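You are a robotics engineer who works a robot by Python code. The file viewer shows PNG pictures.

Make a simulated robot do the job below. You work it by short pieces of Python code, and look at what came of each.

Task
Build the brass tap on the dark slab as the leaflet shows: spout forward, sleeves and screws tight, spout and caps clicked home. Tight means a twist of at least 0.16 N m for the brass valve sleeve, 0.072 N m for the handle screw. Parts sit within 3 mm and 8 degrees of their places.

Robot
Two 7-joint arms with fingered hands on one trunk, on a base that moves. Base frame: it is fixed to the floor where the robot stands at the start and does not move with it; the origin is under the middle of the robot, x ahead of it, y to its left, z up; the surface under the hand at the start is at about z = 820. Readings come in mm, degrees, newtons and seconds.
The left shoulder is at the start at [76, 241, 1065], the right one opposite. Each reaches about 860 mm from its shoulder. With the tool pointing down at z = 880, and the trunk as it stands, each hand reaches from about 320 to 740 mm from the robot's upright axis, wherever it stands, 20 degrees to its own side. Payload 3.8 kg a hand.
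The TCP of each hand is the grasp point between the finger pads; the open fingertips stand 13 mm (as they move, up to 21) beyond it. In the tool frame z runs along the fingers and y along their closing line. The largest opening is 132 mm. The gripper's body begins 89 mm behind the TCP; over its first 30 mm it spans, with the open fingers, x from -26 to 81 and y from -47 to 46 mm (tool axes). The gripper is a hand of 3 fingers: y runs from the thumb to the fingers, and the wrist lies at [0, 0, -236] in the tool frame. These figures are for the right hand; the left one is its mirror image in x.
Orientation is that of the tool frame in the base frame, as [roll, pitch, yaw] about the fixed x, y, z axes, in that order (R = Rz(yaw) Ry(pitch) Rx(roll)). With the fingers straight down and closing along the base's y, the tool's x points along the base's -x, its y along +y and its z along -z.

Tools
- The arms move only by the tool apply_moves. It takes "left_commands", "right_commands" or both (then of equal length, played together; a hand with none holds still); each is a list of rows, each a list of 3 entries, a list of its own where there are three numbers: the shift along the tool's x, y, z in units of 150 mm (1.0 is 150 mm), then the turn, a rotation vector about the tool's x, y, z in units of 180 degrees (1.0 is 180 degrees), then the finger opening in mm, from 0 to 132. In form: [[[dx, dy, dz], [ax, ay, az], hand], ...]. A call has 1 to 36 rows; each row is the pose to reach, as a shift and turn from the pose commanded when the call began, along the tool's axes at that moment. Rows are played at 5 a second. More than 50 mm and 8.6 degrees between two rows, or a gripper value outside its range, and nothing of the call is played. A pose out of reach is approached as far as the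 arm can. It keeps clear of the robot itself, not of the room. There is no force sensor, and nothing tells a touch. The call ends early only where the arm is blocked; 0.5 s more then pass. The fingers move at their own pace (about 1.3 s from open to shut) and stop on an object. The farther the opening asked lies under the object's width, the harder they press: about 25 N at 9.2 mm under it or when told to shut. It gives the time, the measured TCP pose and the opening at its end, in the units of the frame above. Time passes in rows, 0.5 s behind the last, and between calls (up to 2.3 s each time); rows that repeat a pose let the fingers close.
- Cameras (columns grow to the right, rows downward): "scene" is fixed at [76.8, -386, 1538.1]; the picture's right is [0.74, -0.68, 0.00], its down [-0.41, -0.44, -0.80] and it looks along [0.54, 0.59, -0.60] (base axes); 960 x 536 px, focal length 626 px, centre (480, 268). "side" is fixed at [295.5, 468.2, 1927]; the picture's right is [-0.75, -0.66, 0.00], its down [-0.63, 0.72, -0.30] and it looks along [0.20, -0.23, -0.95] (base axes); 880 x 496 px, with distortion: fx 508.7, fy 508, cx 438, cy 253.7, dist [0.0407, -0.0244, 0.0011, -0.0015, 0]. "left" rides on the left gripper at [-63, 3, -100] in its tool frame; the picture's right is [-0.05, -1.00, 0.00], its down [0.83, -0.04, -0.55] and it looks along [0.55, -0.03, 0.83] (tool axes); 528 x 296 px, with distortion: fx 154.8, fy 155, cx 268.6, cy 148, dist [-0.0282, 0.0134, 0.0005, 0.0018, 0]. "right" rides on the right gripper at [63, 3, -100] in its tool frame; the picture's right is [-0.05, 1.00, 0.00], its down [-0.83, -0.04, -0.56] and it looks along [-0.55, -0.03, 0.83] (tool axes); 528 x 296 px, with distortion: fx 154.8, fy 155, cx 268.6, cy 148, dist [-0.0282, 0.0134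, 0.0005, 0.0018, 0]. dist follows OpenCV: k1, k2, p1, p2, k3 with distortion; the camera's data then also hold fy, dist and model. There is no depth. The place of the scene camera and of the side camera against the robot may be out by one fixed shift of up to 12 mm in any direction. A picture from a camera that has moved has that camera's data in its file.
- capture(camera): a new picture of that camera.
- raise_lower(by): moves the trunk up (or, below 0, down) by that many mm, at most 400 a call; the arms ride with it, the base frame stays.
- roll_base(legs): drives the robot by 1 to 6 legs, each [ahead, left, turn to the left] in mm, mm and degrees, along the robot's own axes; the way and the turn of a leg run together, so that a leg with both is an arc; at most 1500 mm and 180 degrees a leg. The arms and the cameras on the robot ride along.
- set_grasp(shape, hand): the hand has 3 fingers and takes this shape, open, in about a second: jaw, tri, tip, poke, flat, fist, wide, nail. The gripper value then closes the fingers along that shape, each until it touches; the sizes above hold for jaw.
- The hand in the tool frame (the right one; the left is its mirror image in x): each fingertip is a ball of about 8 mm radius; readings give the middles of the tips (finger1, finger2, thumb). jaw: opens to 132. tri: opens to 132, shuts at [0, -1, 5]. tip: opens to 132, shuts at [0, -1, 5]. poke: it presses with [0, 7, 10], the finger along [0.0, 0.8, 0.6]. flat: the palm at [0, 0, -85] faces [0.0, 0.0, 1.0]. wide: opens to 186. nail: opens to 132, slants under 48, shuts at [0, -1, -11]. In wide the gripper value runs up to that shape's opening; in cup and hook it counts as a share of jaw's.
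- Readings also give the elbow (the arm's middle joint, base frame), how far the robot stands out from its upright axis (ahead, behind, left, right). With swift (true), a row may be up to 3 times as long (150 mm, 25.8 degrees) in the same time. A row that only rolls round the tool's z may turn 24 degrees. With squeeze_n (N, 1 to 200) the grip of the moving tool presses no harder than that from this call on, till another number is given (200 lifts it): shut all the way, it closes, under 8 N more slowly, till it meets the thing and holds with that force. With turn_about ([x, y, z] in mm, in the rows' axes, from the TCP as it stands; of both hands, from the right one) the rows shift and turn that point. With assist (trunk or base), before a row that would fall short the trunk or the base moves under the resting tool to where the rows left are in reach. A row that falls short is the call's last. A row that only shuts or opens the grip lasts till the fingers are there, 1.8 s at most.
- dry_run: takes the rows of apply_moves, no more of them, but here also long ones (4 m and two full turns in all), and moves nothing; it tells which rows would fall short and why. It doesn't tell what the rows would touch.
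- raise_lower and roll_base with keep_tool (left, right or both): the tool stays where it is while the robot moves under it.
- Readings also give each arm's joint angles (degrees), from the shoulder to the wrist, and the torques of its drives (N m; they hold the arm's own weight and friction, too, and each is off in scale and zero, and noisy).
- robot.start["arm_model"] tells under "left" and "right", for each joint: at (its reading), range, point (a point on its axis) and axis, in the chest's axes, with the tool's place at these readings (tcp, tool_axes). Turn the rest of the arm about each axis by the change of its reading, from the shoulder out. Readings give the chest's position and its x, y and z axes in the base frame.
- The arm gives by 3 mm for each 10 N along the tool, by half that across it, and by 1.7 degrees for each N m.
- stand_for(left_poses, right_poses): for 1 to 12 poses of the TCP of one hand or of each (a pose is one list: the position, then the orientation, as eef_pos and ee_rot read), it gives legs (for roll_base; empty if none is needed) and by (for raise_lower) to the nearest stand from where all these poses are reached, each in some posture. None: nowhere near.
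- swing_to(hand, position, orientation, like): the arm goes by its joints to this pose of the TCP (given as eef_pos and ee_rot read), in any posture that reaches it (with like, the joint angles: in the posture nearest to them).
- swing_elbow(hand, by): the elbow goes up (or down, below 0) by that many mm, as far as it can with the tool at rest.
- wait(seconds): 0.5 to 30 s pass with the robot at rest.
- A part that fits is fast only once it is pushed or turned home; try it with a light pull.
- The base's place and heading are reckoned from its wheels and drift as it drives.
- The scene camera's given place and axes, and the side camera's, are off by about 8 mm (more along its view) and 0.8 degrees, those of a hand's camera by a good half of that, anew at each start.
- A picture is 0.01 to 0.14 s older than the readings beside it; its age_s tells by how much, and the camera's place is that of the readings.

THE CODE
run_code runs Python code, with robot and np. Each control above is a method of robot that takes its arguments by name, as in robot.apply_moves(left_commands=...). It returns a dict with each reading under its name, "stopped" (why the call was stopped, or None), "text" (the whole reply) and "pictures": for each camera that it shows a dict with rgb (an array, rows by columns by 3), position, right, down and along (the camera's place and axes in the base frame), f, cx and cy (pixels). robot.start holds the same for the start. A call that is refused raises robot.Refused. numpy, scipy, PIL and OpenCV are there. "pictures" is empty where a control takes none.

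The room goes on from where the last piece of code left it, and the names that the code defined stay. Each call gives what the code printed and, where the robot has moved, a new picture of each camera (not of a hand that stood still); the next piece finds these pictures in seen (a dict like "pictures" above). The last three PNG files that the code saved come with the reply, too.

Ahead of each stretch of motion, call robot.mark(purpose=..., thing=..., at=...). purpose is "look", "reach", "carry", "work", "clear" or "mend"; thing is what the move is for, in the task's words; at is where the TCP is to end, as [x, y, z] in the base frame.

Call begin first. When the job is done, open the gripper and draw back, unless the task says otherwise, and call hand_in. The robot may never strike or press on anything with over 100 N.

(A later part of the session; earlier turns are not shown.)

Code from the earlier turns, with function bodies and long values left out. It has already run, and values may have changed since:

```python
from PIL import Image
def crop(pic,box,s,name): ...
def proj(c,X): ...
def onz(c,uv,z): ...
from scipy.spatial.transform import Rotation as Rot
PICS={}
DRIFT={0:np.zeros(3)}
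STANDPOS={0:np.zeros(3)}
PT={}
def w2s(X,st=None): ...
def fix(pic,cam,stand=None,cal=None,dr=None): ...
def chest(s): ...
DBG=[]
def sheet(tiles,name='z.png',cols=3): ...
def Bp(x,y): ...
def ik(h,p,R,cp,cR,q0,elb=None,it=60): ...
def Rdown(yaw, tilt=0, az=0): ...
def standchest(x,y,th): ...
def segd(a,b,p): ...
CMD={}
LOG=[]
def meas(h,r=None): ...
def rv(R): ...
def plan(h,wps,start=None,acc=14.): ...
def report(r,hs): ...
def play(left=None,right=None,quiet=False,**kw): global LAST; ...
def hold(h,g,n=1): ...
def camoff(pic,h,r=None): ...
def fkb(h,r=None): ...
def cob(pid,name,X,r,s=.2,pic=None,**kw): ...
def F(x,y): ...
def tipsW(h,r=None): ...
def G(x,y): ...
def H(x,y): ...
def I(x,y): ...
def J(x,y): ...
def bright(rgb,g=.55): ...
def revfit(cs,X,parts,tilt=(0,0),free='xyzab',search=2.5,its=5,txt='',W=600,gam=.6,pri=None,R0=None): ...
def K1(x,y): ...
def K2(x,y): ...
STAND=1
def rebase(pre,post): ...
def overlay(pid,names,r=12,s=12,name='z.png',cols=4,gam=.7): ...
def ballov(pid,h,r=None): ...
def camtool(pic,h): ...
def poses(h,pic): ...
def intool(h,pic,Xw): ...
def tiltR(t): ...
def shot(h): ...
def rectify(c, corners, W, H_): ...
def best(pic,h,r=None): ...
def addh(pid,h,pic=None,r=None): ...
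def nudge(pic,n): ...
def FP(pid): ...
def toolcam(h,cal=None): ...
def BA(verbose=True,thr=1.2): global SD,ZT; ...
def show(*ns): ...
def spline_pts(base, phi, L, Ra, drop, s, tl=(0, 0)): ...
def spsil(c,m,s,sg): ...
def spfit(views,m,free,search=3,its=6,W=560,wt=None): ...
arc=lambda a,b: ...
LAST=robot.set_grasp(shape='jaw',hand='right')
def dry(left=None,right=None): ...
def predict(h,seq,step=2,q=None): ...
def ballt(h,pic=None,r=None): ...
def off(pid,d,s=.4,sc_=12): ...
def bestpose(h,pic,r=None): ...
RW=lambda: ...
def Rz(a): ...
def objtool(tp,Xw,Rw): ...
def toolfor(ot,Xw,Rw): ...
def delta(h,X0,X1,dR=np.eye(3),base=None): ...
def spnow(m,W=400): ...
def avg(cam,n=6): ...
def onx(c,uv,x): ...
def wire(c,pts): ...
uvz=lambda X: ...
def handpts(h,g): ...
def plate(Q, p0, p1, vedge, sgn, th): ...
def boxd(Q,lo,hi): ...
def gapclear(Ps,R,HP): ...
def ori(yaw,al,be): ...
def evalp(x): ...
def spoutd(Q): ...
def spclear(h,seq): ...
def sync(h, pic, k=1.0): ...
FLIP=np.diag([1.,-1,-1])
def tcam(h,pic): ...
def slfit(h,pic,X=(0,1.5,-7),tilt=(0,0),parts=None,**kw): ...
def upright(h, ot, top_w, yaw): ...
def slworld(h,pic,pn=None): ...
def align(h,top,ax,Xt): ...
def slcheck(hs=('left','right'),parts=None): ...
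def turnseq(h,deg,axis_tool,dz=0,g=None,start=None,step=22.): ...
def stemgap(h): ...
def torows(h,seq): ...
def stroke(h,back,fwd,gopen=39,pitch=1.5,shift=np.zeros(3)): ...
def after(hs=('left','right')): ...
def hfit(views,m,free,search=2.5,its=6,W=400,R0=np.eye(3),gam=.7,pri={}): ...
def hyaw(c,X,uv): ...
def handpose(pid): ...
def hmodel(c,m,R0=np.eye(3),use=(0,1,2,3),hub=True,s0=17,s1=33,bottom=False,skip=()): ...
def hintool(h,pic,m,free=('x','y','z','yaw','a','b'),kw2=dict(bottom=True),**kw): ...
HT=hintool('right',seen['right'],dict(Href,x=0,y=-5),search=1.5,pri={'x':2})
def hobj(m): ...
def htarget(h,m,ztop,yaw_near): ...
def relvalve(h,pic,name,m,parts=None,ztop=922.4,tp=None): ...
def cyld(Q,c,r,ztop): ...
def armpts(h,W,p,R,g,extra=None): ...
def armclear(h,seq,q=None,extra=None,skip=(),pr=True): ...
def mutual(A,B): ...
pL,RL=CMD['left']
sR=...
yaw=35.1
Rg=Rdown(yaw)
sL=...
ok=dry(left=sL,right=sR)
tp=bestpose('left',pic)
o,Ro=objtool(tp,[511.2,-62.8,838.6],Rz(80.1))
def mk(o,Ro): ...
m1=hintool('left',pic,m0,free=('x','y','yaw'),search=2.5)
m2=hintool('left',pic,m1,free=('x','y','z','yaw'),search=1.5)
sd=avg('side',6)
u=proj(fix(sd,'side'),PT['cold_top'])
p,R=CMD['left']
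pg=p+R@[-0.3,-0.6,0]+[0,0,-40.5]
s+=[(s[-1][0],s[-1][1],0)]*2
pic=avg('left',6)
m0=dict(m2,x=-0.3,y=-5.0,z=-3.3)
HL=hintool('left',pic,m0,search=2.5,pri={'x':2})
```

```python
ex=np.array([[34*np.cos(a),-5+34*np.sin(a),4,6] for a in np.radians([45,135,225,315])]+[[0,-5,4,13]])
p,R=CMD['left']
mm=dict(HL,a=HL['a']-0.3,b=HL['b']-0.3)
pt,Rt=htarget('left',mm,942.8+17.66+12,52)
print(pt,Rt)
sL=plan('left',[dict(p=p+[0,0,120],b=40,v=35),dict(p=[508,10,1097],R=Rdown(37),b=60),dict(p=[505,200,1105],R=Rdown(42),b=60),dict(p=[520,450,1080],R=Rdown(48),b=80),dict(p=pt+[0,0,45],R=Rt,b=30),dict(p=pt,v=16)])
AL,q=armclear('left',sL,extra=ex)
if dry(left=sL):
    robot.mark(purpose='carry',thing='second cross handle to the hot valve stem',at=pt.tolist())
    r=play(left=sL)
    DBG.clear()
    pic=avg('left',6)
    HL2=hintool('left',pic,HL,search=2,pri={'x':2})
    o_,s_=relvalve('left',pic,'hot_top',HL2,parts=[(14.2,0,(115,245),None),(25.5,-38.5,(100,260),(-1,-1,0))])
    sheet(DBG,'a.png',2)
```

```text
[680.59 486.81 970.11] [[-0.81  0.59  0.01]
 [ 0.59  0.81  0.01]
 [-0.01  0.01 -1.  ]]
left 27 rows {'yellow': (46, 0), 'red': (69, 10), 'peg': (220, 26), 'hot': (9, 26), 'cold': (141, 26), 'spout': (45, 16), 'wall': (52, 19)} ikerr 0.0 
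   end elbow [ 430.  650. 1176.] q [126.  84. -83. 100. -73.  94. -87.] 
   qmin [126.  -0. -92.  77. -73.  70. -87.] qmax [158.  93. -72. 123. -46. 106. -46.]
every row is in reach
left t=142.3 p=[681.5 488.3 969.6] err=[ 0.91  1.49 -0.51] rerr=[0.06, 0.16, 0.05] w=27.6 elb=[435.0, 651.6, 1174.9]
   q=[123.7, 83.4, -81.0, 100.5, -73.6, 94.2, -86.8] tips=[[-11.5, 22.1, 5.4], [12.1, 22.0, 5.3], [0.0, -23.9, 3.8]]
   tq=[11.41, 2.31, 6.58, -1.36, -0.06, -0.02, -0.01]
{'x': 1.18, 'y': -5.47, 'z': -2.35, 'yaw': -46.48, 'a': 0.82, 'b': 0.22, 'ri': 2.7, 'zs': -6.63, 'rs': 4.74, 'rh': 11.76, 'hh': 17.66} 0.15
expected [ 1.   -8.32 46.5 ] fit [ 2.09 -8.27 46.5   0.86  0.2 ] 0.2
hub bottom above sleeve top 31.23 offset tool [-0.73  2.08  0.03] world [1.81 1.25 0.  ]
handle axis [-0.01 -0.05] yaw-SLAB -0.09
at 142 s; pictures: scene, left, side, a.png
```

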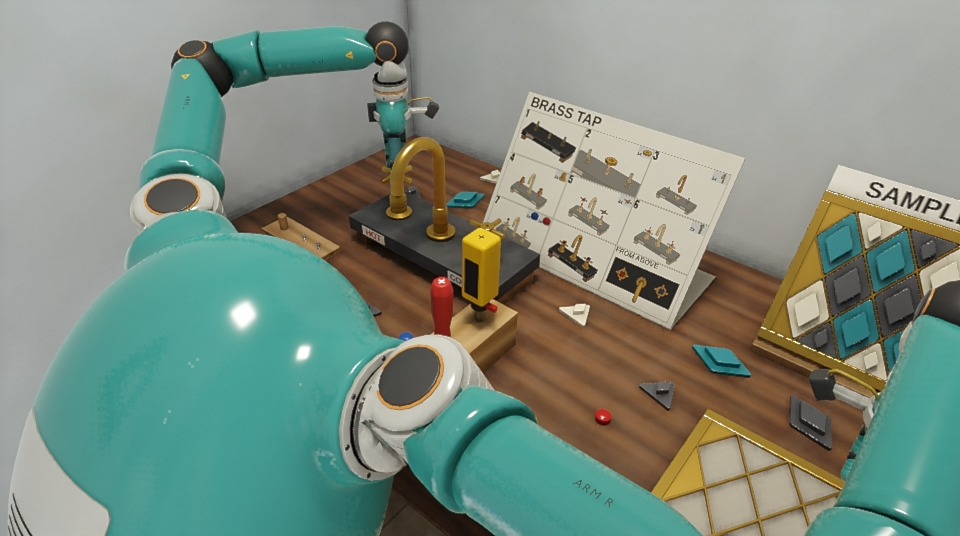

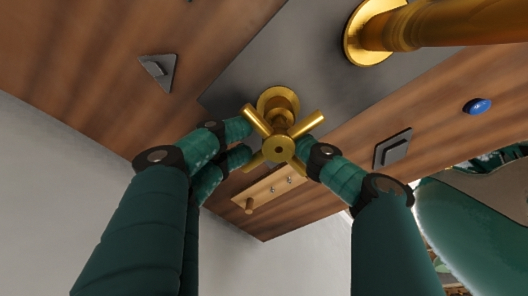

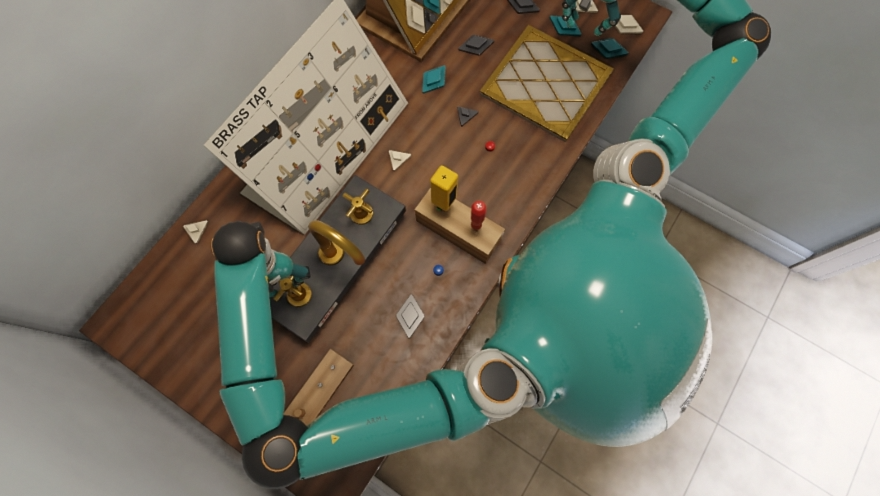

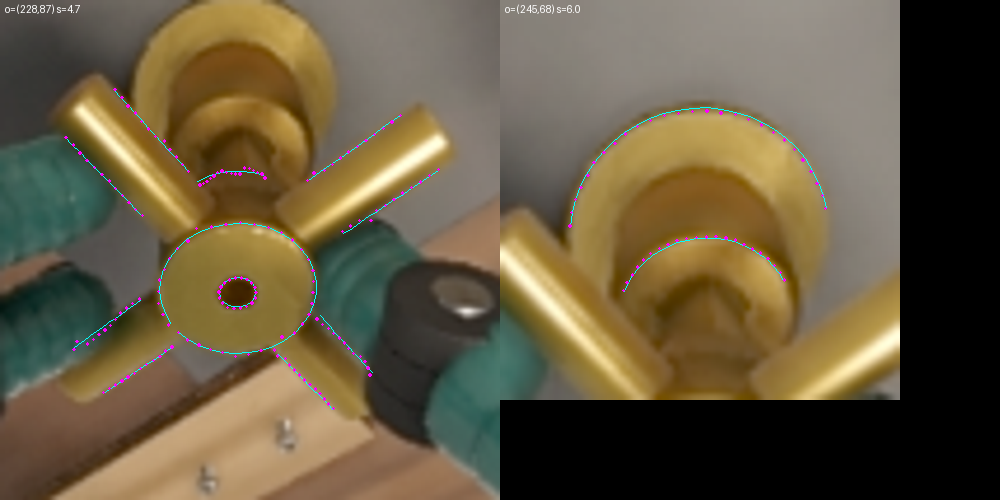

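```python
p,R=CMD['left']
tgt=p-0.85*o_+[0,0,-8.5]
robot.mark(purpose='carry',thing='second cross handle onto the hot valve stem',at=tgt.tolist())
r=play(left=[(p+(tgt-p)*k,R,0) for k in (.55,1)])
DBG.clear()
pic=avg('left',6)
HL3=hintool('left',pic,HL2,search=1.5,pri={'x':2})
o_,s_=relvalve('left',pic,'hot_top',HL3,parts=[(14.2,0,(125,235),None),(25.5,-38.5,(105,255),(-1,-1,0))])
sheet(DBG,'a.png',2)
```

```text
left t=143.0 p=[679.8 485.4 961.5] err=[ 0.75 -0.34 -0.11] rerr=[-0.0, 0.08, 0.05] w=27.6 elb=[431.8, 653.0, 1174.4]
   q=[122.9, 83.5, -81.1, 101.5, -74.0, 93.1, -86.2] tips=[[-11.5, 22.1, 5.4], [12.1, 22.0, 5.3], [0.0, -23.9, 3.8]]
   tq=[10.96, 2.95, 6.46, -1.23, -0.1, -0.03, -0.02]
{'x': 1.06, 'y': -5.46, 'z': -2.58, 'yaw': -46.62, 'a': 0.24, 'b': -0.01, 'ri': 2.7, 'zs': -6.63, 'rs': 4.74, 'rh': 11.76, 'hh': 17.66} 0.16
expected [ 1.33 -5.11 39.05] fit [ 2.52 -5.51 39.05  0.85  0.29] 0.16
hub bottom above sleeve top 23.97 offset tool [-1.34 -0.38  0.  ] world [ 0.86 -1.09  0.  ]
handle axis [-0.6  -0.32] yaw-SLAB -0.17
at 143 s; pictures: scene, left, side, a.png
```

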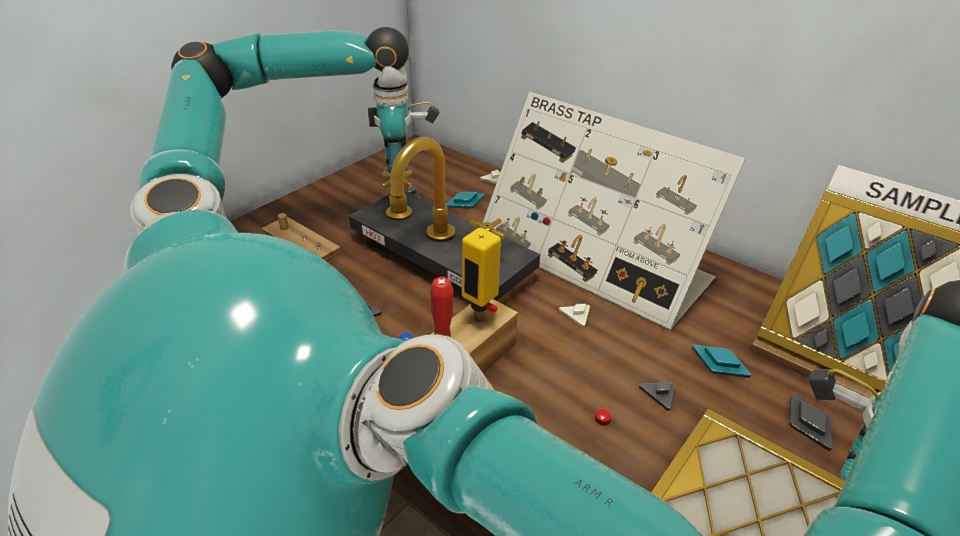

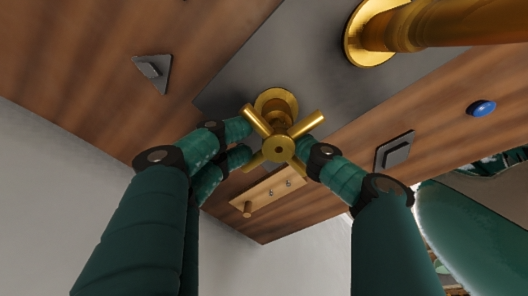

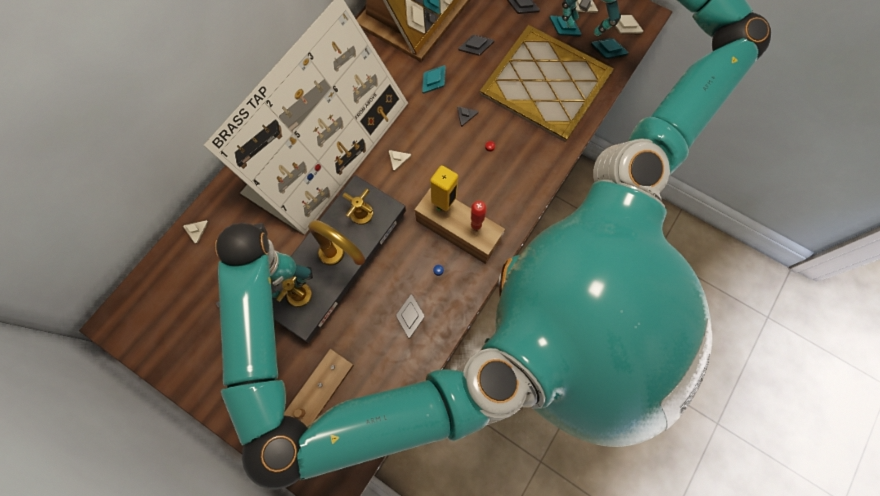

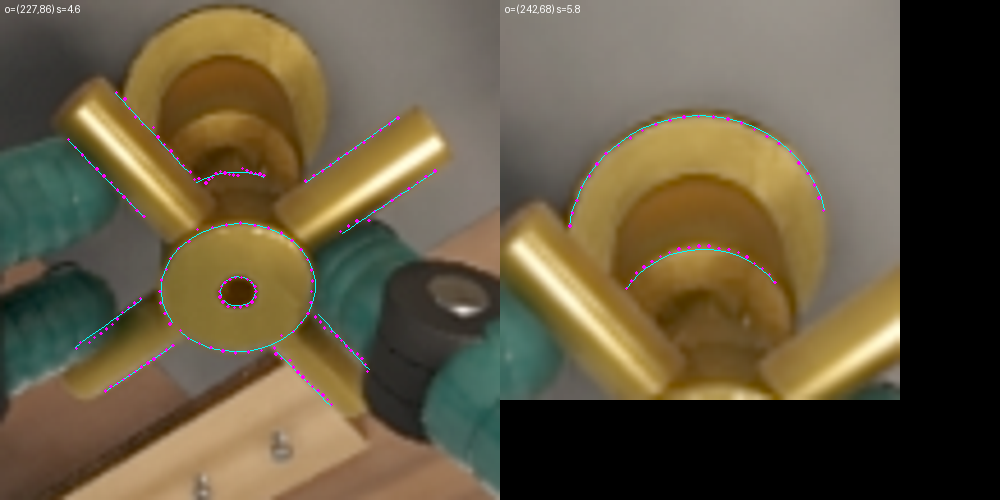

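```python
p,R=CMD['left']
p1=p+[-0.5,0.65,-1.5]; p2=p1+[0,0,-7.5]
robot.mark(purpose='carry',thing='second cross handle onto the hot valve stem',at=p2.tolist())
r=play(left=[(p1,R,0),(p1+[0,0,-2],R,0),(p1+[0,0,-4.5],R,0),(p2,R,0)])
DBG.clear()
pic=avg('left',6)
HL4=hintool('left',pic,HL3,search=1.8,pri={'x':2})
o_,s_=relvalve('left',pic,'hot_top',HL4,parts=[(25.5,-38.5,(105,255),(-1,-1,0))])
sheet(DBG,'a.png',2)
```

```text
left t=144.2 p=[678.3 487.3 952.5] err=[-0.25  0.91 -0.11] rerr=[-0.0, 0.08, 0.05] w=27.6 elb=[428.9, 653.0, 1168.8]
   q=[121.9, 83.9, -81.2, 102.6, -74.5, 92.0, -85.9] tips=[[-11.5, 22.1, 5.4], [12.1, 22.0, 5.3], [0.0, -23.9, 3.8]]
   tq=[10.31, 3.02, 5.91, -0.63, 0.2, 0.3, 0.02]
{'x': 1.05, 'y': -5.02, 'z': -2.95, 'yaw': -48.23, 'a': -2.76, 'b': 0.4, 'ri': 2.7, 'zs': -6.63, 'rs': 4.74, 'rh': 11.76, 'hh': 17.66} 0.16
expected [-0.45 -5.09 30.52] fit [ 1.06 -4.92 30.52  0.82  0.28] 0.07
hub bottom above sleeve top 15.84 offset tool [0.19 0.52 0.01] world [ 0.15  0.53 -0.  ]
handle axis [-2.01 -2.97] yaw-SLAB -1.82
at 144 s; pictures: scene, left, side, a.png
```

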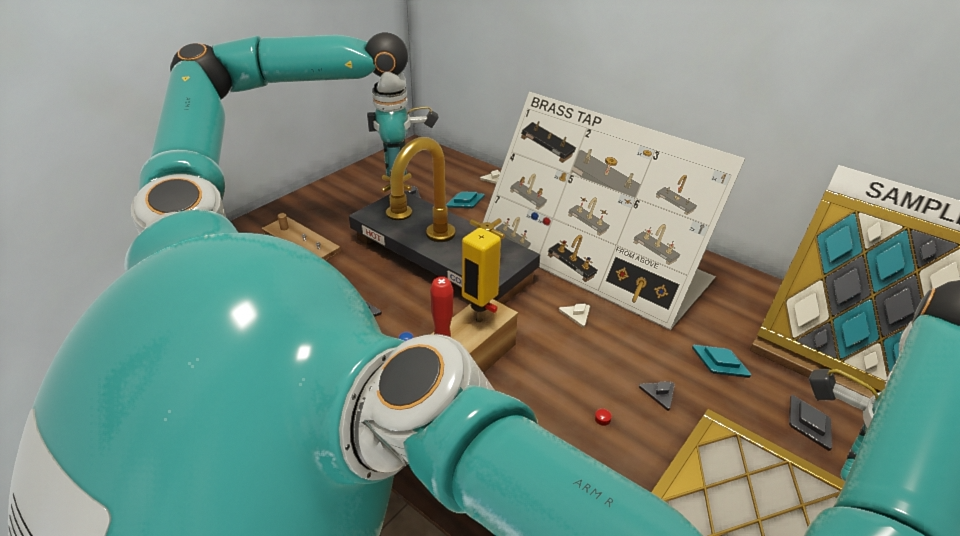

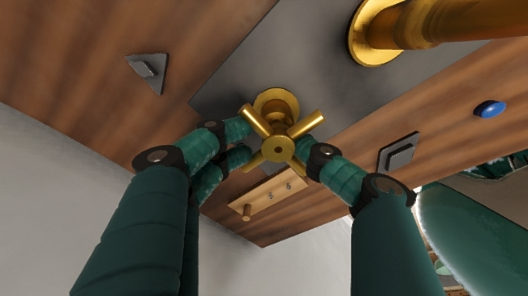

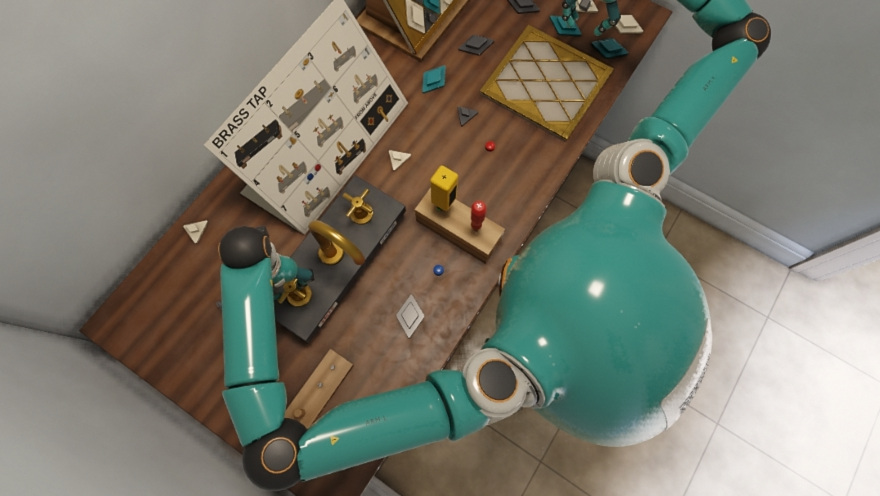

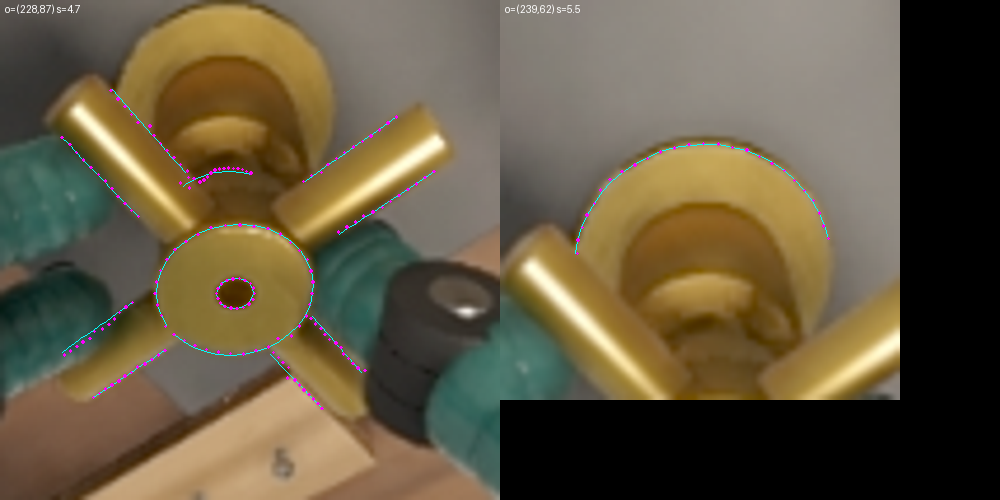

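```python
p,R=CMD['left']
p2=p+[0,-0.2,-12.3]
robot.mark(purpose='work',thing='press the cross handle home on the hot stem',at=p2.tolist())
r=play(left=[(p+(p2-p)*k,R,0) for k in (.25,.5,.72,.88,1)])
DBG.clear()
pic=avg('left',6)
HL5=hintool('left',pic,dict(HL3,z=-3.5),free=('x','y','z','yaw'),search=2.2,pri={'x':2})
o_,s_=relvalve('left',pic,'hot_top',HL5,parts=[(25.5,-38.5,(105,255),(-1,-1,0))])
sheet(DBG,'a.png',2)
```

```text
left t=145.5 p=[678.7 486.7 943.6] err=[0.15 0.51 3.29] rerr=[-0.0, 0.08, 0.15] w=27.7 elb=[433.1, 656.4, 1164.6]
   q=[120.7, 83.9, -81.4, 103.2, -75.3, 90.8, -85.6] tips=[[-11.6, 20.4, 6.5], [12.1, 22.0, 5.3], [0.2, -22.8, 3.2]]
   tq=[8.72, 1.7, 4.87, 0.02, 0.33, 0.16, 0.02]
{'x': 0.22, 'y': -4.47, 'z': -4.57, 'yaw': -47.04, 'a': 0.24, 'b': -0.01, 'ri': 2.7, 'zs': -6.63, 'rs': 4.74, 'rh': 11.76, 'hh': 17.66} 0.18
expected [ 0.29 -4.87 19.89] fit [ 0.93 -4.91 19.89  0.89  0.35] 0.05
hub bottom above sleeve top 6.82 offset tool [-0.68  0.26  0.01] world [ 0.7  -0.19  0.  ]
handle axis [-0.67 -0.32] yaw-SLAB -0.58
at 146 s; pictures: scene, left, side, a.png
```

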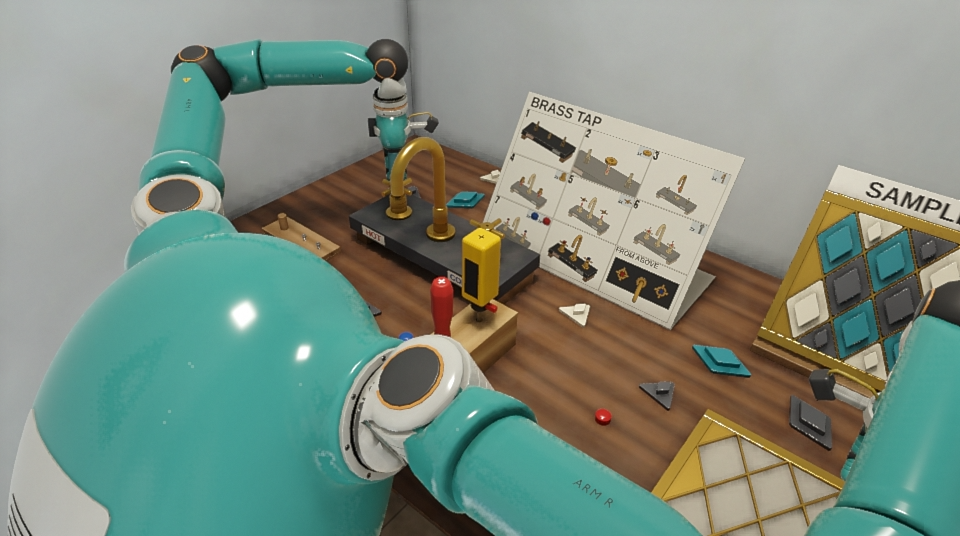

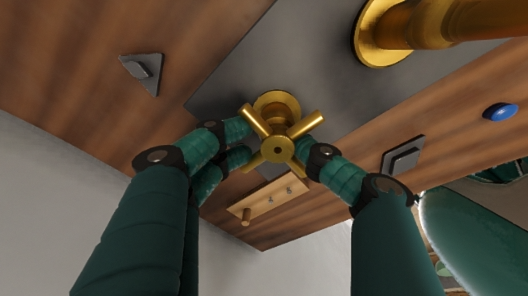

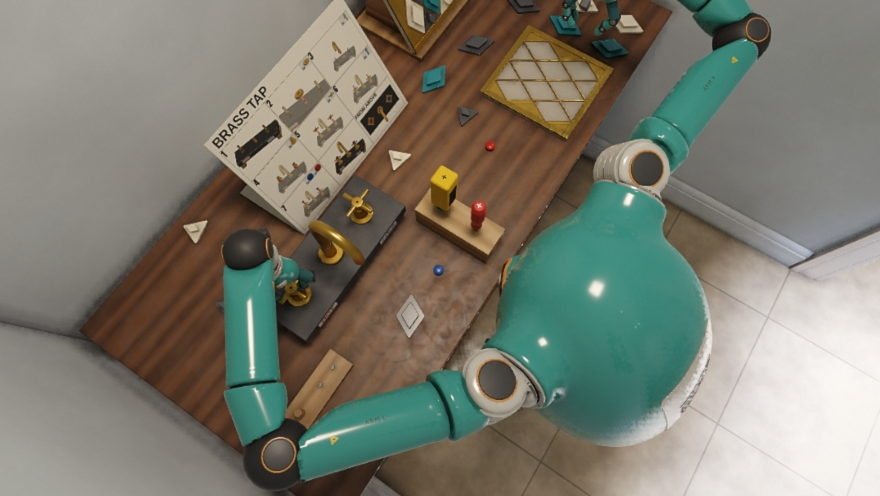

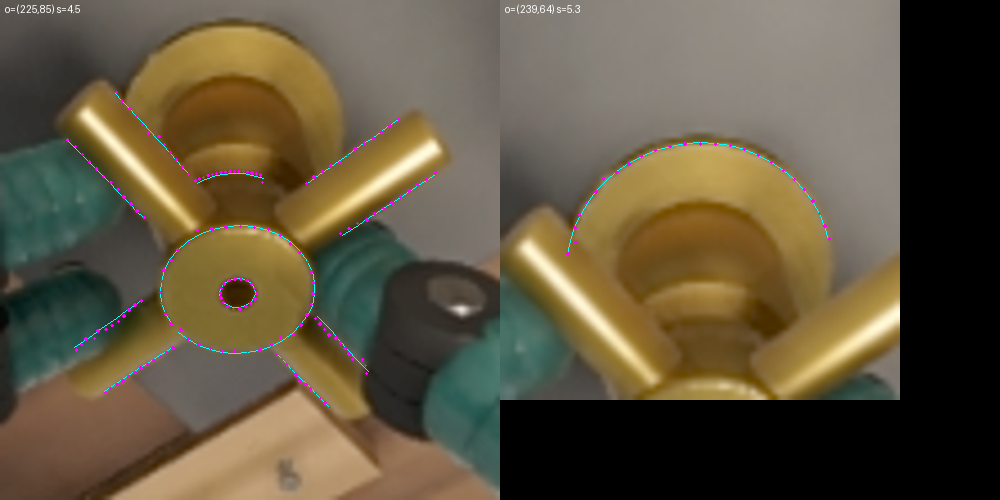

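```python
picHot=pic; tpHot=bestpose('left',pic)
sc=avg('scene',12); sd=avg('side',12)
crop(sc,(625,185,745,290),8,'a.png')
crop(dict(rgb=bright(pic['rgb'],.8)),(215,160,320,235),9,'b.png')
crop(dict(rgb=bright(sc['rgb'],.8)),(258,205,345,265),11,'c.png')
print(list(PICS.keys()))
print({k:np.round(v,1) for k,v in PT.items() if 'scr' in k or 'board' in k or 'peg' in k or 'cap' in k or 'red' in k or 'blue' in k or 'drv' in k})
```

```text
['scene0', 'right0', 'left0', 'side0', 'right1', 'scene1', 'side1', 'right2', 'right3', 'scene3', 'side3', 'right4', 'right5', 'left5', 'scene5', 'side5', 'right6', 'right7', 'right8', 'scene8', 'side8', 'left9', 'right9', 'scene9', 'side9', 'left10', 'left11', 'left12', 'right12', 'left13', 'right13', 'scene13', 'side13', 'left14', 'right14', 'left15', 'right15', 'left16', 'right16', 'right17']
{'blue': array([497.4, 238.7, 829.9]), 'boardc': array([555.7, 522. , 834.4]), 'boardd': array([496.9, 514. , 834.5]), 'red': array([607.8, -79.9, 830.5]), 'red_drv': array([ 487.3,  129.2, 1017.3]), 'screw1': array([516.7, 587.6, 844.8]), 'screw2': array([522.7, 544.7, 844.8]), 'drvhole': array([484.4, 128.9, 890.6])}
at 146 s; pictures: a.png, b.png, c.png
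```

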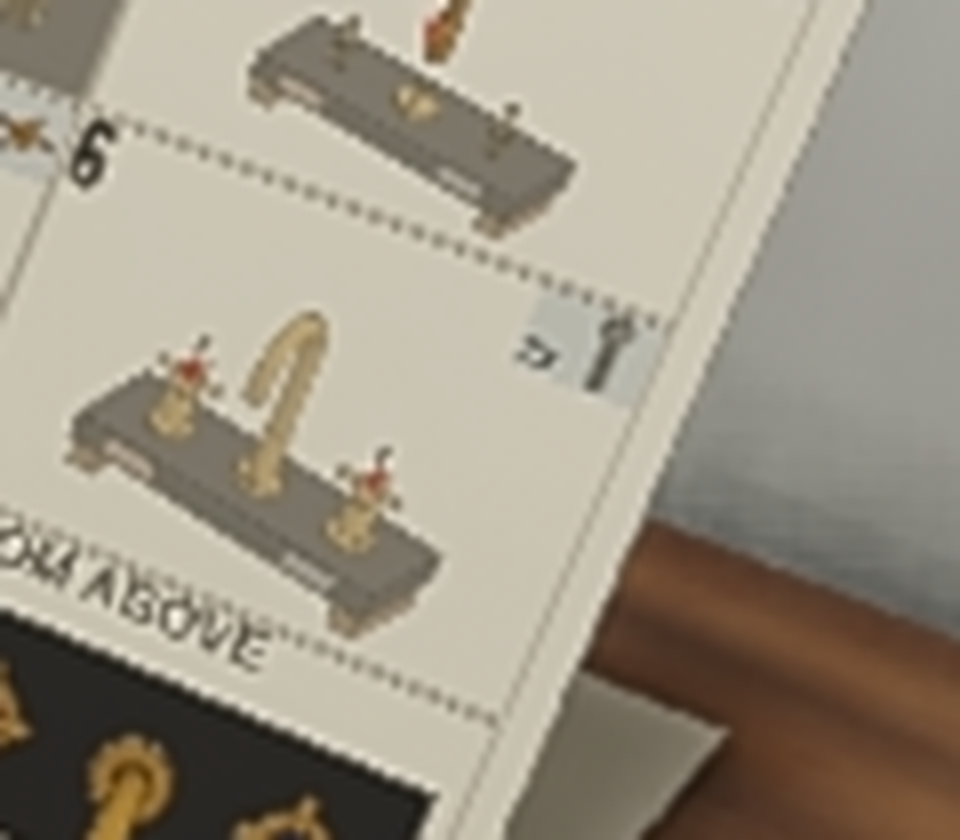

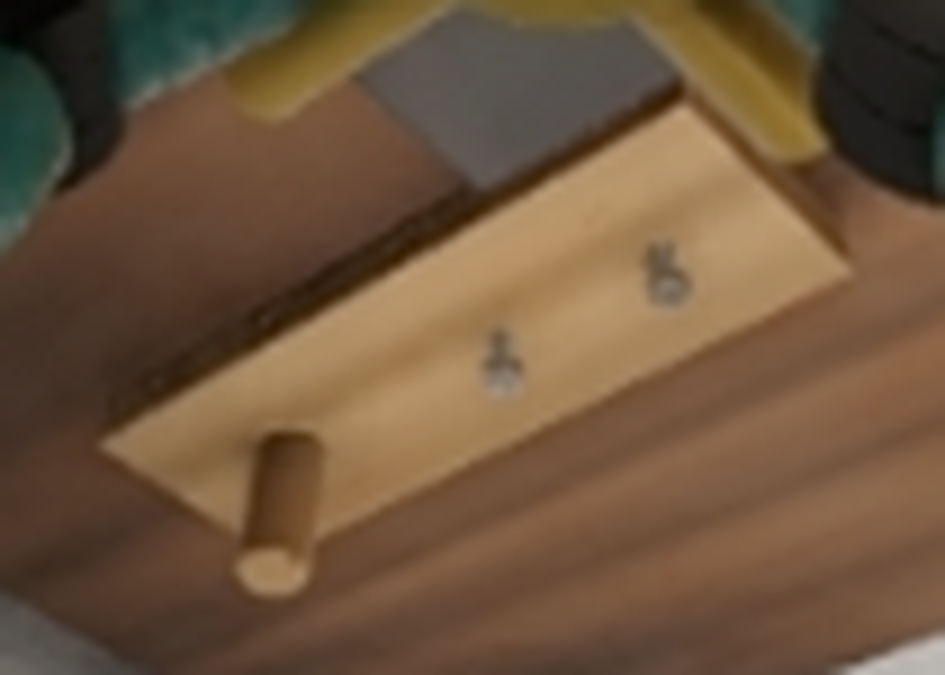

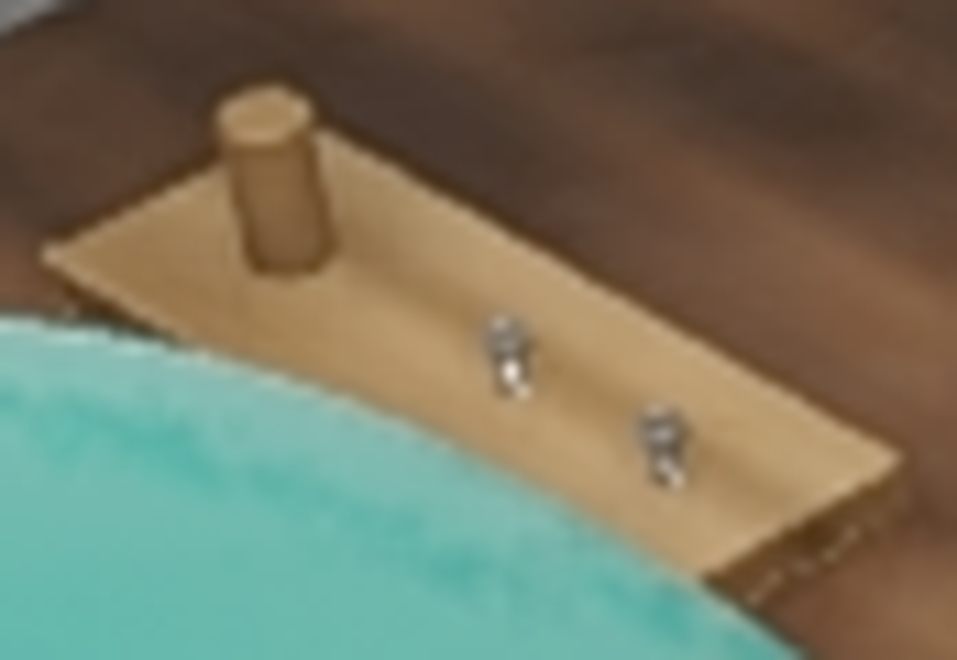

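```python
for i,r_ in enumerate(LOG[:22]):
    print(i,r_['t'],r_['right_width'],r_['right_fingertips'])
print(robot.start['text'][:3000])
T=[]
for pid in ('right3','right4','right5'):
    c=PICS[pid]['pic']; T.append(Image.fromarray(bright(c['rgb'],.7)).crop((150,50,390,290)).resize((480,480),Image.LANCZOS))
sheet(T,'a.png',3)
```

```text
0 3.7 76.2 [[11.6, 44.9, 5.8], [-12.0, 45.2, 6.2], [-0.5, -47.4, 3.9]]
1 5.3 76.2 [[11.6, 44.9, 5.8], [-12.0, 45.2, 6.2], [-0.5, -47.4, 3.9]]
2 6.8 46.9 [[11.8, 31.0, 5.3], [-11.9, 30.9, 4.8], [0.9, -30.8, 4.0]]
3 9.3 39.0 [[11.3, 28.3, 4.7], [-12.3, 28.7, 4.7], [0.1, -28.7, 4.1]]
4 12.0 65.5 [[11.6, 41.8, 5.3], [-11.3, 40.7, 4.9], [0.1, -41.8, 4.8]]
5 12.9 65.8 [[11.6, 41.8, 5.3], [-11.3, 40.7, 4.9], [0.1, -41.8, 4.8]]
6 15.9 62.7 [[12.0, 36.6, -1.5], [-12.4, 35.3, -1.2], [-1.1, -38.1, -1.5]]
7 18.2 45.8 [[11.6, 28.7, -10.0], [-12.1, 29.2, -10.6], [0.1, -33.1, -7.5]]
8 21.3 46.6 [[12.1, 29.2, -11.8], [-12.1, 29.2, -10.6], [0.4, -33.9, -10.4]]
9 22.6 45.5 [[11.8, 30.9, -10.1], [-12.4, 28.8, -9.7], [-1.0, -32.1, -11.2]]
10 26.2 45.6 [[11.8, 29.6, -10.7], [-12.2, 28.9, -11.2], [-0.4, -32.7, -11.1]]
11 30.7 45.6 [[12.6, 29.3, -11.2], [-12.2, 28.9, -11.2], [-0.5, -33.1, -9.7]]
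12 32.2 45.6 [[12.6, 29.3, -11.2], [-12.2, 28.9, -11.2], [-0.5, -33.1, -9.7]]
13 33.5 45.6 [[12.6, 29.3, -11.2], [-12.2, 28.9, -11.2], [-0.5, -33.1, -9.7]]
14 35.8 61.6 [[11.7, 39.3, -2.4], [-11.5, 39.1, -1.8], [0.3, -40.6, -2.8]]
15 38.9 70.2 [[11.1, 42.9, 4.7], [-12.1, 43.4, 4.6], [0.0, -44.4, 4.2]]
16 40.7 70.2 [[11.1, 42.9, 4.7], [-12.1, 43.4, 4.6], [0.0, -44.4, 4.2]]
17 43.0 70.2 [[11.1, 42.9, 4.7], [-12.1, 43.4, 4.6], [0.0, -44.4, 4.2]]
18 44.8 70.2 [[11.1, 42.9, 4.7], [-12.1, 43.4, 4.6], [0.0, -44.4, 4.2]]
19 49.1 70.2 [[11.1, 42.9, 4.7], [-12.1, 43.4, 4.6], [0.0, -44.4, 4.2]]
20 50.1 70.2 [[11.1, 42.9, 4.7], [-12.1, 43.4, 4.6], [0.0, -44.4, 4.2]]
21 52.2 70.2 [[11.1, 42.9, 4.7], [-12.1, 43.4, 4.6], [0.0, -44.4, 4.2]]
t: 0.0
left_eef_pos: [292.3, 329.1, 1188.1]
left_ee_rot: [180.0, 0.1, 180.0]
left_width: 132.1
left_shape: jaw
left_fingertips: [[-12.5, 74.1, 4.7], [12.4, 74.2, 5.0], [0.1, -74.8, 3.3]]
left_joint angles: [51.0, 132.3, 18.5, 104.2, -35.9, 114.2, -50.5]
left_joint torques: [2.68, 8.42, 3.34, -3.33, -0.07, 0.03, -0.01]
left_elbow: [77.7, 480.5, 1283.2]
right_eef_pos: [438.6, -19.9, 986.8]
right_ee_rot: [-180.0, 0.0, -180.0]
right_width: 132.0
right_shape: jaw
right_fingertips: [[11.5, 74.0, 4.4], [-11.6, 73.7, 5.3], [-0.2, -75.4, 3.8]]
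right_joint angles: [111.9, 38.3, -47.8, 102.1, 95.9, -115.2, -0.5]
right_joint torques: [14.02, 4.46, 5.65, -0.62, 0.0, 0.11, 0.11]
right_elbow: [407.1, -286.6, 1094.1]
trunk travel left (down, up): [-375.0, 107.0]
robot x, y, heading: [-0.5, 0.7, -0.2]
stands out: [491.0, 280.0, 562.0, 351.0]
chest position: [41.0, -0.3, 1074.4]
chest axes: [[0.8929, 0.0, -0.4503], [0.0, 1.0, 0.0], [0.4503, 0.0, 0.8929]]
at 146 s; pictures: a.png
```

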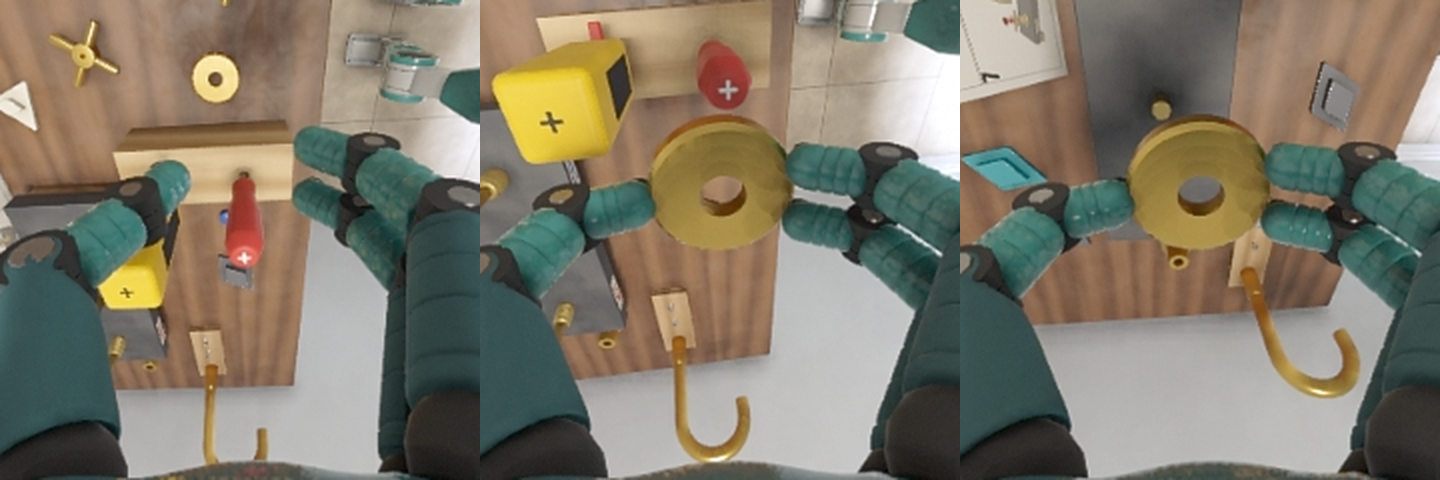

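```python
p,R=CMD['left']
S2=np.array([522.5,544.9,845.5]); S1=np.array([516.5,587.9,845.5])
for S in (S2,S1):
  for yaw in (60,100,140):
    Rg=Rdown(yaw); pg=w2s(S)+[0,0,30]-Rg@[0,-1,0]
    sL=plan('left',[dict(p=p+[0,0,45],g=22,b=20,v=25),dict(p=pg+[25,-10,85],R=Rdown(52+(yaw-52)*.65),b=50),dict(p=pg,R=Rg,v=25)])
    print(yaw); AL,q=armclear('left',sL+[(pg-[0,0,26],Rg,20)])
ok=dry(left=sL)
print(robot.dry_run(left_commands=torows('left',sL))['text'])
```

```text
60
left 12 rows {'yellow': (269, 0), 'red': (284, 10), 'peg': (54, 11), 'hot': (-8, 0), 'cold': (145, 0), 'spout': (58, 0), 'wall': (4, 10)} ikerr 0.0 
   end elbow [ 284.  702. 1162.] q [111. 111. -91. 132. -83.  74. -82.] 
   qmin [111.  84. -91. 102. -83.  74. -86.] qmax [124. 113. -80. 132. -70.  96. -82.]
100
left 12 rows {'yellow': (269, 0), 'red': (284, 11), 'peg': (52, 11), 'hot': (-8, 0), 'cold': (145, 0), 'spout': (58, 0), 'wall': (4, 10)} ikerr 0.0 
   end elbow [ 283.  702. 1162.] q [111. 112. -91. 132. -83.  74. -42.] 
   qmin [111.  84. -91. 102. -83.  74. -86.] qmax [124. 113. -80. 132. -70.  96. -42.]
140
left 17 rows {'yellow': (269, 0), 'red': (284, 16), 'peg': (54, 16), 'hot': (-8, 0), 'cold': (145, 0), 'spout': (58, 0), 'wall': (4, 14)} ikerr 0.0 
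   end elbow [ 282.  702. 1162.] q [112. 112. -92. 133. -83.  74.  -2.] 
   qmin [112.  84. -92. 102. -83.  74. -86.] qmax [124. 113. -80. 133. -70.  96.  -2.]
60
left 12 rows {'yellow': (269, 0), 'red': (284, 10), 'peg': (12, 11), 'hot': (-8, 0), 'cold': (145, 0), 'spout': (58, 0), 'wall': (1, 9)} ikerr 0.0 
   end elbow [ 256.  702. 1164.] q [110. 116. -93. 128. -82.  74. -91.] 
   qmin [110.  84. -93. 102. -82.  74. -93.] qmax [124. 118. -80. 128. -71.  96. -86.]
100
left 12 rows {'yellow': (269, 0), 'red': (284, 10), 'peg': (14, 11), 'hot': (-8, 0), 'cold': (145, 0), 'spout': (58, 0), 'wall': (1, 9)} ikerr 0.0 
   end elbow [ 255.  702. 1164.] q [111. 117. -93. 128. -82.  74. -51.] 
   qmin [111.  84. -93. 102. -82.  74. -86.] qmax [124. 118. -80. 128. -71.  96. -51.]
140
left 17 rows {'yellow': (269, 0), 'red': (284, 16), 'peg': (12, 16), 'hot': (-8, 0), 'cold': (145, 0), 'spout': (58, 0), 'wall': (1, 15)} ikerr 0.0 
   end elbow [ 254.  702. 1164.] q [111. 117. -94. 128. -82.  74. -11.] 
   qmin [111.  84. -94. 102. -82.  74. -86.] qmax [124. 118. -80. 128. -71.  96. -11.]
every row is in reach
every row is in reach
left fingertips at the last pose, as now bent (base frame): [[511.0, 613.0, 870.0], [495.0, 595.0, 871.0], [537.0, 575.0, 873.0]]
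at 146 s; pictures: scene, side
```

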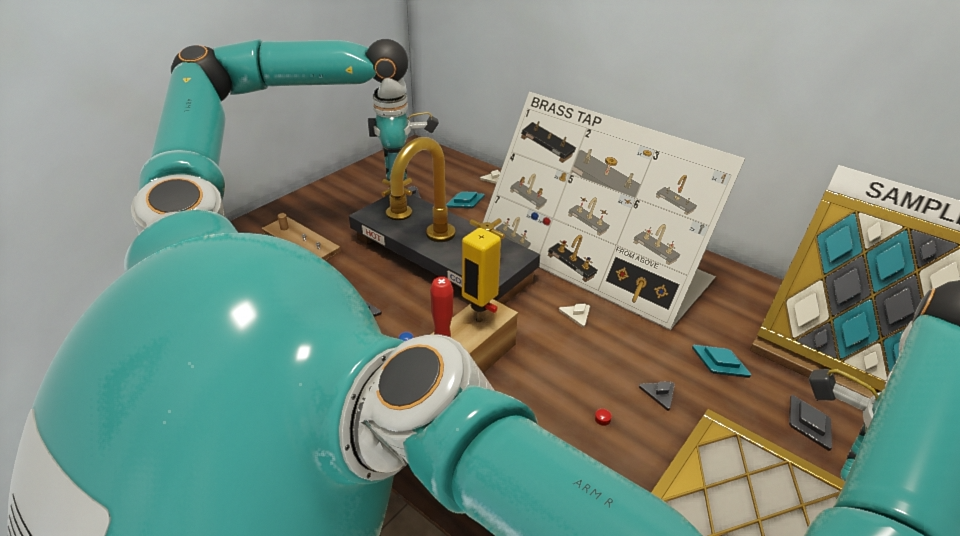

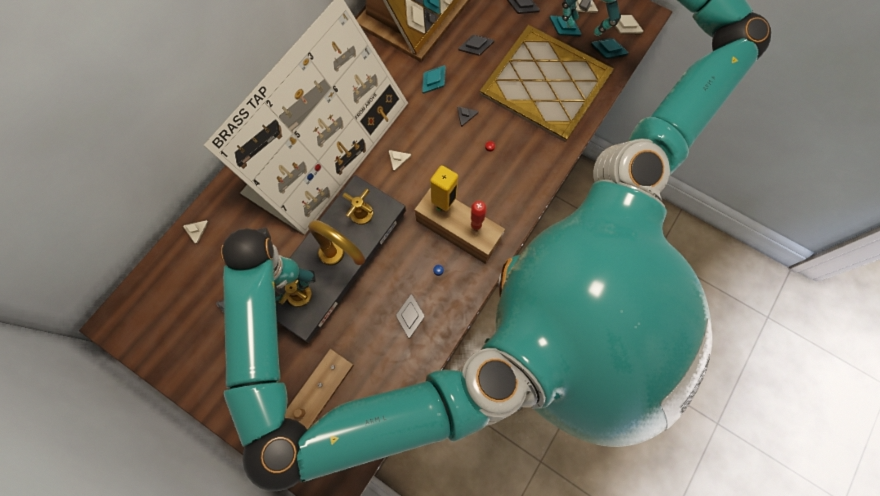

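```python
def elbq(h,p,R,q,by):
    c_,R_=chest(LAST); q,_,W=ik(h,p,R,c_,R_,q); z0=W[3][2]
    sh,wr=W[1],W[5]; ax=(wr-sh)/np.linalg.norm(wr-sh); best_=None
    for a in np.arange(-80,80,1.):
        e=sh+Rot.from_rotvec(ax*np.radians(a)).apply(W[3]-sh); c=abs(e[2]-z0-by)+.02*abs(a)
        if best_ is None or c<best_[0]: best_=(c,e)
    for k in np.linspace(.2,1,5):
        q,err,W2=ik(h,p,R,c_,R_,q,elb=W[3]+(best_[1]-W[3])*k)
    return q,W2[3]
q0=np.array(LAST['left_joint angles'],float)
for by in (50,80):
  q1,e=elbq('left',p,R,q0,by); print('by',by,q1.round(),e.round())
  for S in (S1,):
    yaw=100
    Rg=Rdown(yaw); pg=w2s(S)+[0,0,30]-Rg@[0,-1,0]
    sL=plan('left',[dict(p=p+[0,0,45],g=22,b=20,v=25),dict(p=pg+[25,-10,85],R=Rdown(52+(yaw-52)*.65),b=50),dict(p=pg,R=Rg,v=25)])
    AL,q=armclear('left',sL+[(pg-[0,0,26],Rg,20)],q=q1)
    s2=plan('left',[dict(p=pg+[0,0,150],b=60),dict(p=[520,400,1030],b=60),dict(p=[560,270,1020],b=60),dict(p=w2s(PT['cold_top'])+[0,0,70],R=Rdown(150),b=20),dict(p=w2s(PT['cold_top'])+[0,0,25])],start=(pg,Rg))
    AL,q=armclear('left',s2,q=q)
```

```text
by 50 [ 143.   83. -112.  103.  -68.   80.  -89.] [ 422.  639. 1217.]
left 12 rows {'yellow': (269, 0), 'red': (285, 0), 'peg': (14, 11), 'hot': (-8, 0), 'cold': (145, 0), 'spout': (58, 0), 'wall': (-4, 10)} ikerr 0.0 
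   end elbow [ 252.  706. 1146.] q [ 141.  118. -122.  128.  -85.   78.  -51.] 
   qmin [ 141.   83. -122.  101.  -85.   78.  -90.] qmax [ 150.  119. -110.  128.  -66.   92.  -51.]
left 21 rows {'yellow': (54, 12), 'red': (127, 12), 'peg': (35, 0), 'hot': (124, 0), 'cold': (8, 20), 'spout': (21, 11), 'wall': (-4, 0)} ikerr 0.0 
   end elbow [ 515.  487. 1266.] q [ 150.   50. -111.   92.  -55.   75.   24.] 
   qmin [ 144.   50. -118.   90.  -82.   75.  -52.] qmax [ 159.  119. -100.  130.  -52.  105.   24.]
by 80 [ 153.   80. -127.  103.  -64.   74.  -92.] [ 420.  624. 1245.]
left 12 rows {'yellow': (269, 0), 'red': (287, 0), 'peg': (14, 11), 'hot': (-8, 0), 'cold': (145, 0), 'spout': (58, 0), 'wall': (-6, 10)} ikerr 0.0 
   end elbow [ 250.  708. 1130.] q [ 158.  120. -137.  127.  -88.   81.  -51.] 
   qmin [ 154.   80. -137.  101.  -88.   75.  -93.] qmax [ 166.  121. -126.  127.  -62.   93.  -51.]
left 21 rows {'yellow': (54, 12), 'red': (127, 12), 'peg': (35, 0), 'hot': (124, 0), 'cold': (8, 20), 'spout': (21, 11), 'wall': (-6, 0)} ikerr 0.0 
   end elbow [ 504.  469. 1289.] q [ 156.   48. -121.   92.  -48.   70.   20.] 
   qmin [ 156.   48. -133.   90.  -84.   70.  -51.] qmax [ 170.  121. -110.  130.  -46.  106.   20.]
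at 146 s; pictures: none, as the robot has not moved
```

```python
c_,R_=chest(LAST)
for S in (S2,S1):
    yaw=100; Rg=Rdown(yaw); pg=w2s(S)+[0,0,30]-Rg@[0,-1,0]
    sL=plan('left',[dict(p=p+[0,0,45],g=22,b=20,v=25),dict(p=pg+[25,-10,85],R=Rdown(52+(yaw-52)*.65),b=50),dict(p=pg,R=Rg,v=25)])
    AL,q=armclear('left',sL,pr=False)
    for by in (-60,0,40,70,100,130):
        q1,e=elbq('left',pg,Rg,q,by); print(by,q1.round(),e.round(),'wall',round(766+.13*(e[0]-352)-e[1]-50))
print([(r_['t'],r_['left_eef_pos'],r_['left_elbow'],r_['left_joint angles']) for r_ in LOG if r_['left_elbow'][1]>660][:12])
```

```text
-60 [ 170.  114. -145.  130.  -84.   82.  -42.] [ 275.  705. 1149.] wall 1
0 [114. 113. -89. 132. -79.  79. -43.] [ 277.  702. 1165.] wall 4
40 [ 40. 119. -17. 129. -71.  70. -45.] [ 278.  685. 1203.] wall 21
70 [ 32. 125. -12. 129. -68.  64. -48.] [ 281.  669. 1231.] wall 38
100 [ 27. 132. -12. 128. -63.  57. -52.] [ 287.  647. 1261.] wall 61
130 [ 23. 139. -13. 128. -56.  50. -57.] [ 297.  619. 1289.] wall 90
-60 [ 170.  123. -142.  126.  -87.   89.  -51.] [ 246.  709. 1113.] wall -7
0 [113. 118. -91. 128. -79.  78. -52.] [ 249.  701. 1166.] wall 1
40 [ 64. 121. -45. 127. -72.  70. -55.] [ 253.  686. 1204.] wall 17
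70 [ 45. 126. -31. 126. -66.  63. -58.] [ 260.  669. 1235.] wall 35
100 [ 35. 132. -25. 125. -61.  57. -61.] [ 269.  648. 1263.] wall 58
130 [ 28. 139. -23. 125. -54.  50. -67.] [ 283.  621. 1290.] wall 86
[(59.8, [638.1, 610.5, 899.5], [351.7, 691.9, 1160.9], [118.7, 99.4, -92.1, 102.0, -75.8, 83.3, 41.5]), (62.4, [638.7, 611.1, 856.3], [360.2, 689.3, 1158.8], [119.1, 98.1, -99.4, 102.6, -77.2, 76.1, 41.6]), (64.9, [639.1, 609.9, 854.5], [358.8, 691.0, 1154.2], [119.0, 98.0, -99.4, 102.7, -77.3, 76.0, 41.9]), (66.3, [639.1, 609.4, 884.1], [355.0, 689.9, 1158.2], [121.3, 98.9, -97.0, 102.3, -76.0, 80.6, 41.6]), (91.3, [674.8, 482.7, 916.3], [426.6, 660.4, 1156.5], [118.5, 84.8, -82.5, 105.2, -75.6, 86.8, -152.4])]
at 146 s; pictures: none, as the robot has not moved
```

```python
cs=fix(sd,'side')
crop(sd,(600,100,880,330),3.5,'a.png')
for uv in [(680,205),(740,238),(785,268)]: print(onz(cs,uv,0).round())
print(STAND,STANDPOS,DRIFT,LAST['robot x, y, heading'],LAST['stands out'])
```

```text
[  92. -787.    0.]
[-164. -820.    0.]
[-358. -826.    0.]
1 {0: array([0., 0., 0.]), 1: array([200., 149.,   0.])} {0: array([0., 0., 0.]), 1: array([-3.69, -1.77,  0.11])} [200.3, 149.3, 5.8] [582.0, 280.0, 555.0, 630.0]
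at 146 s; pictures: a.png
```

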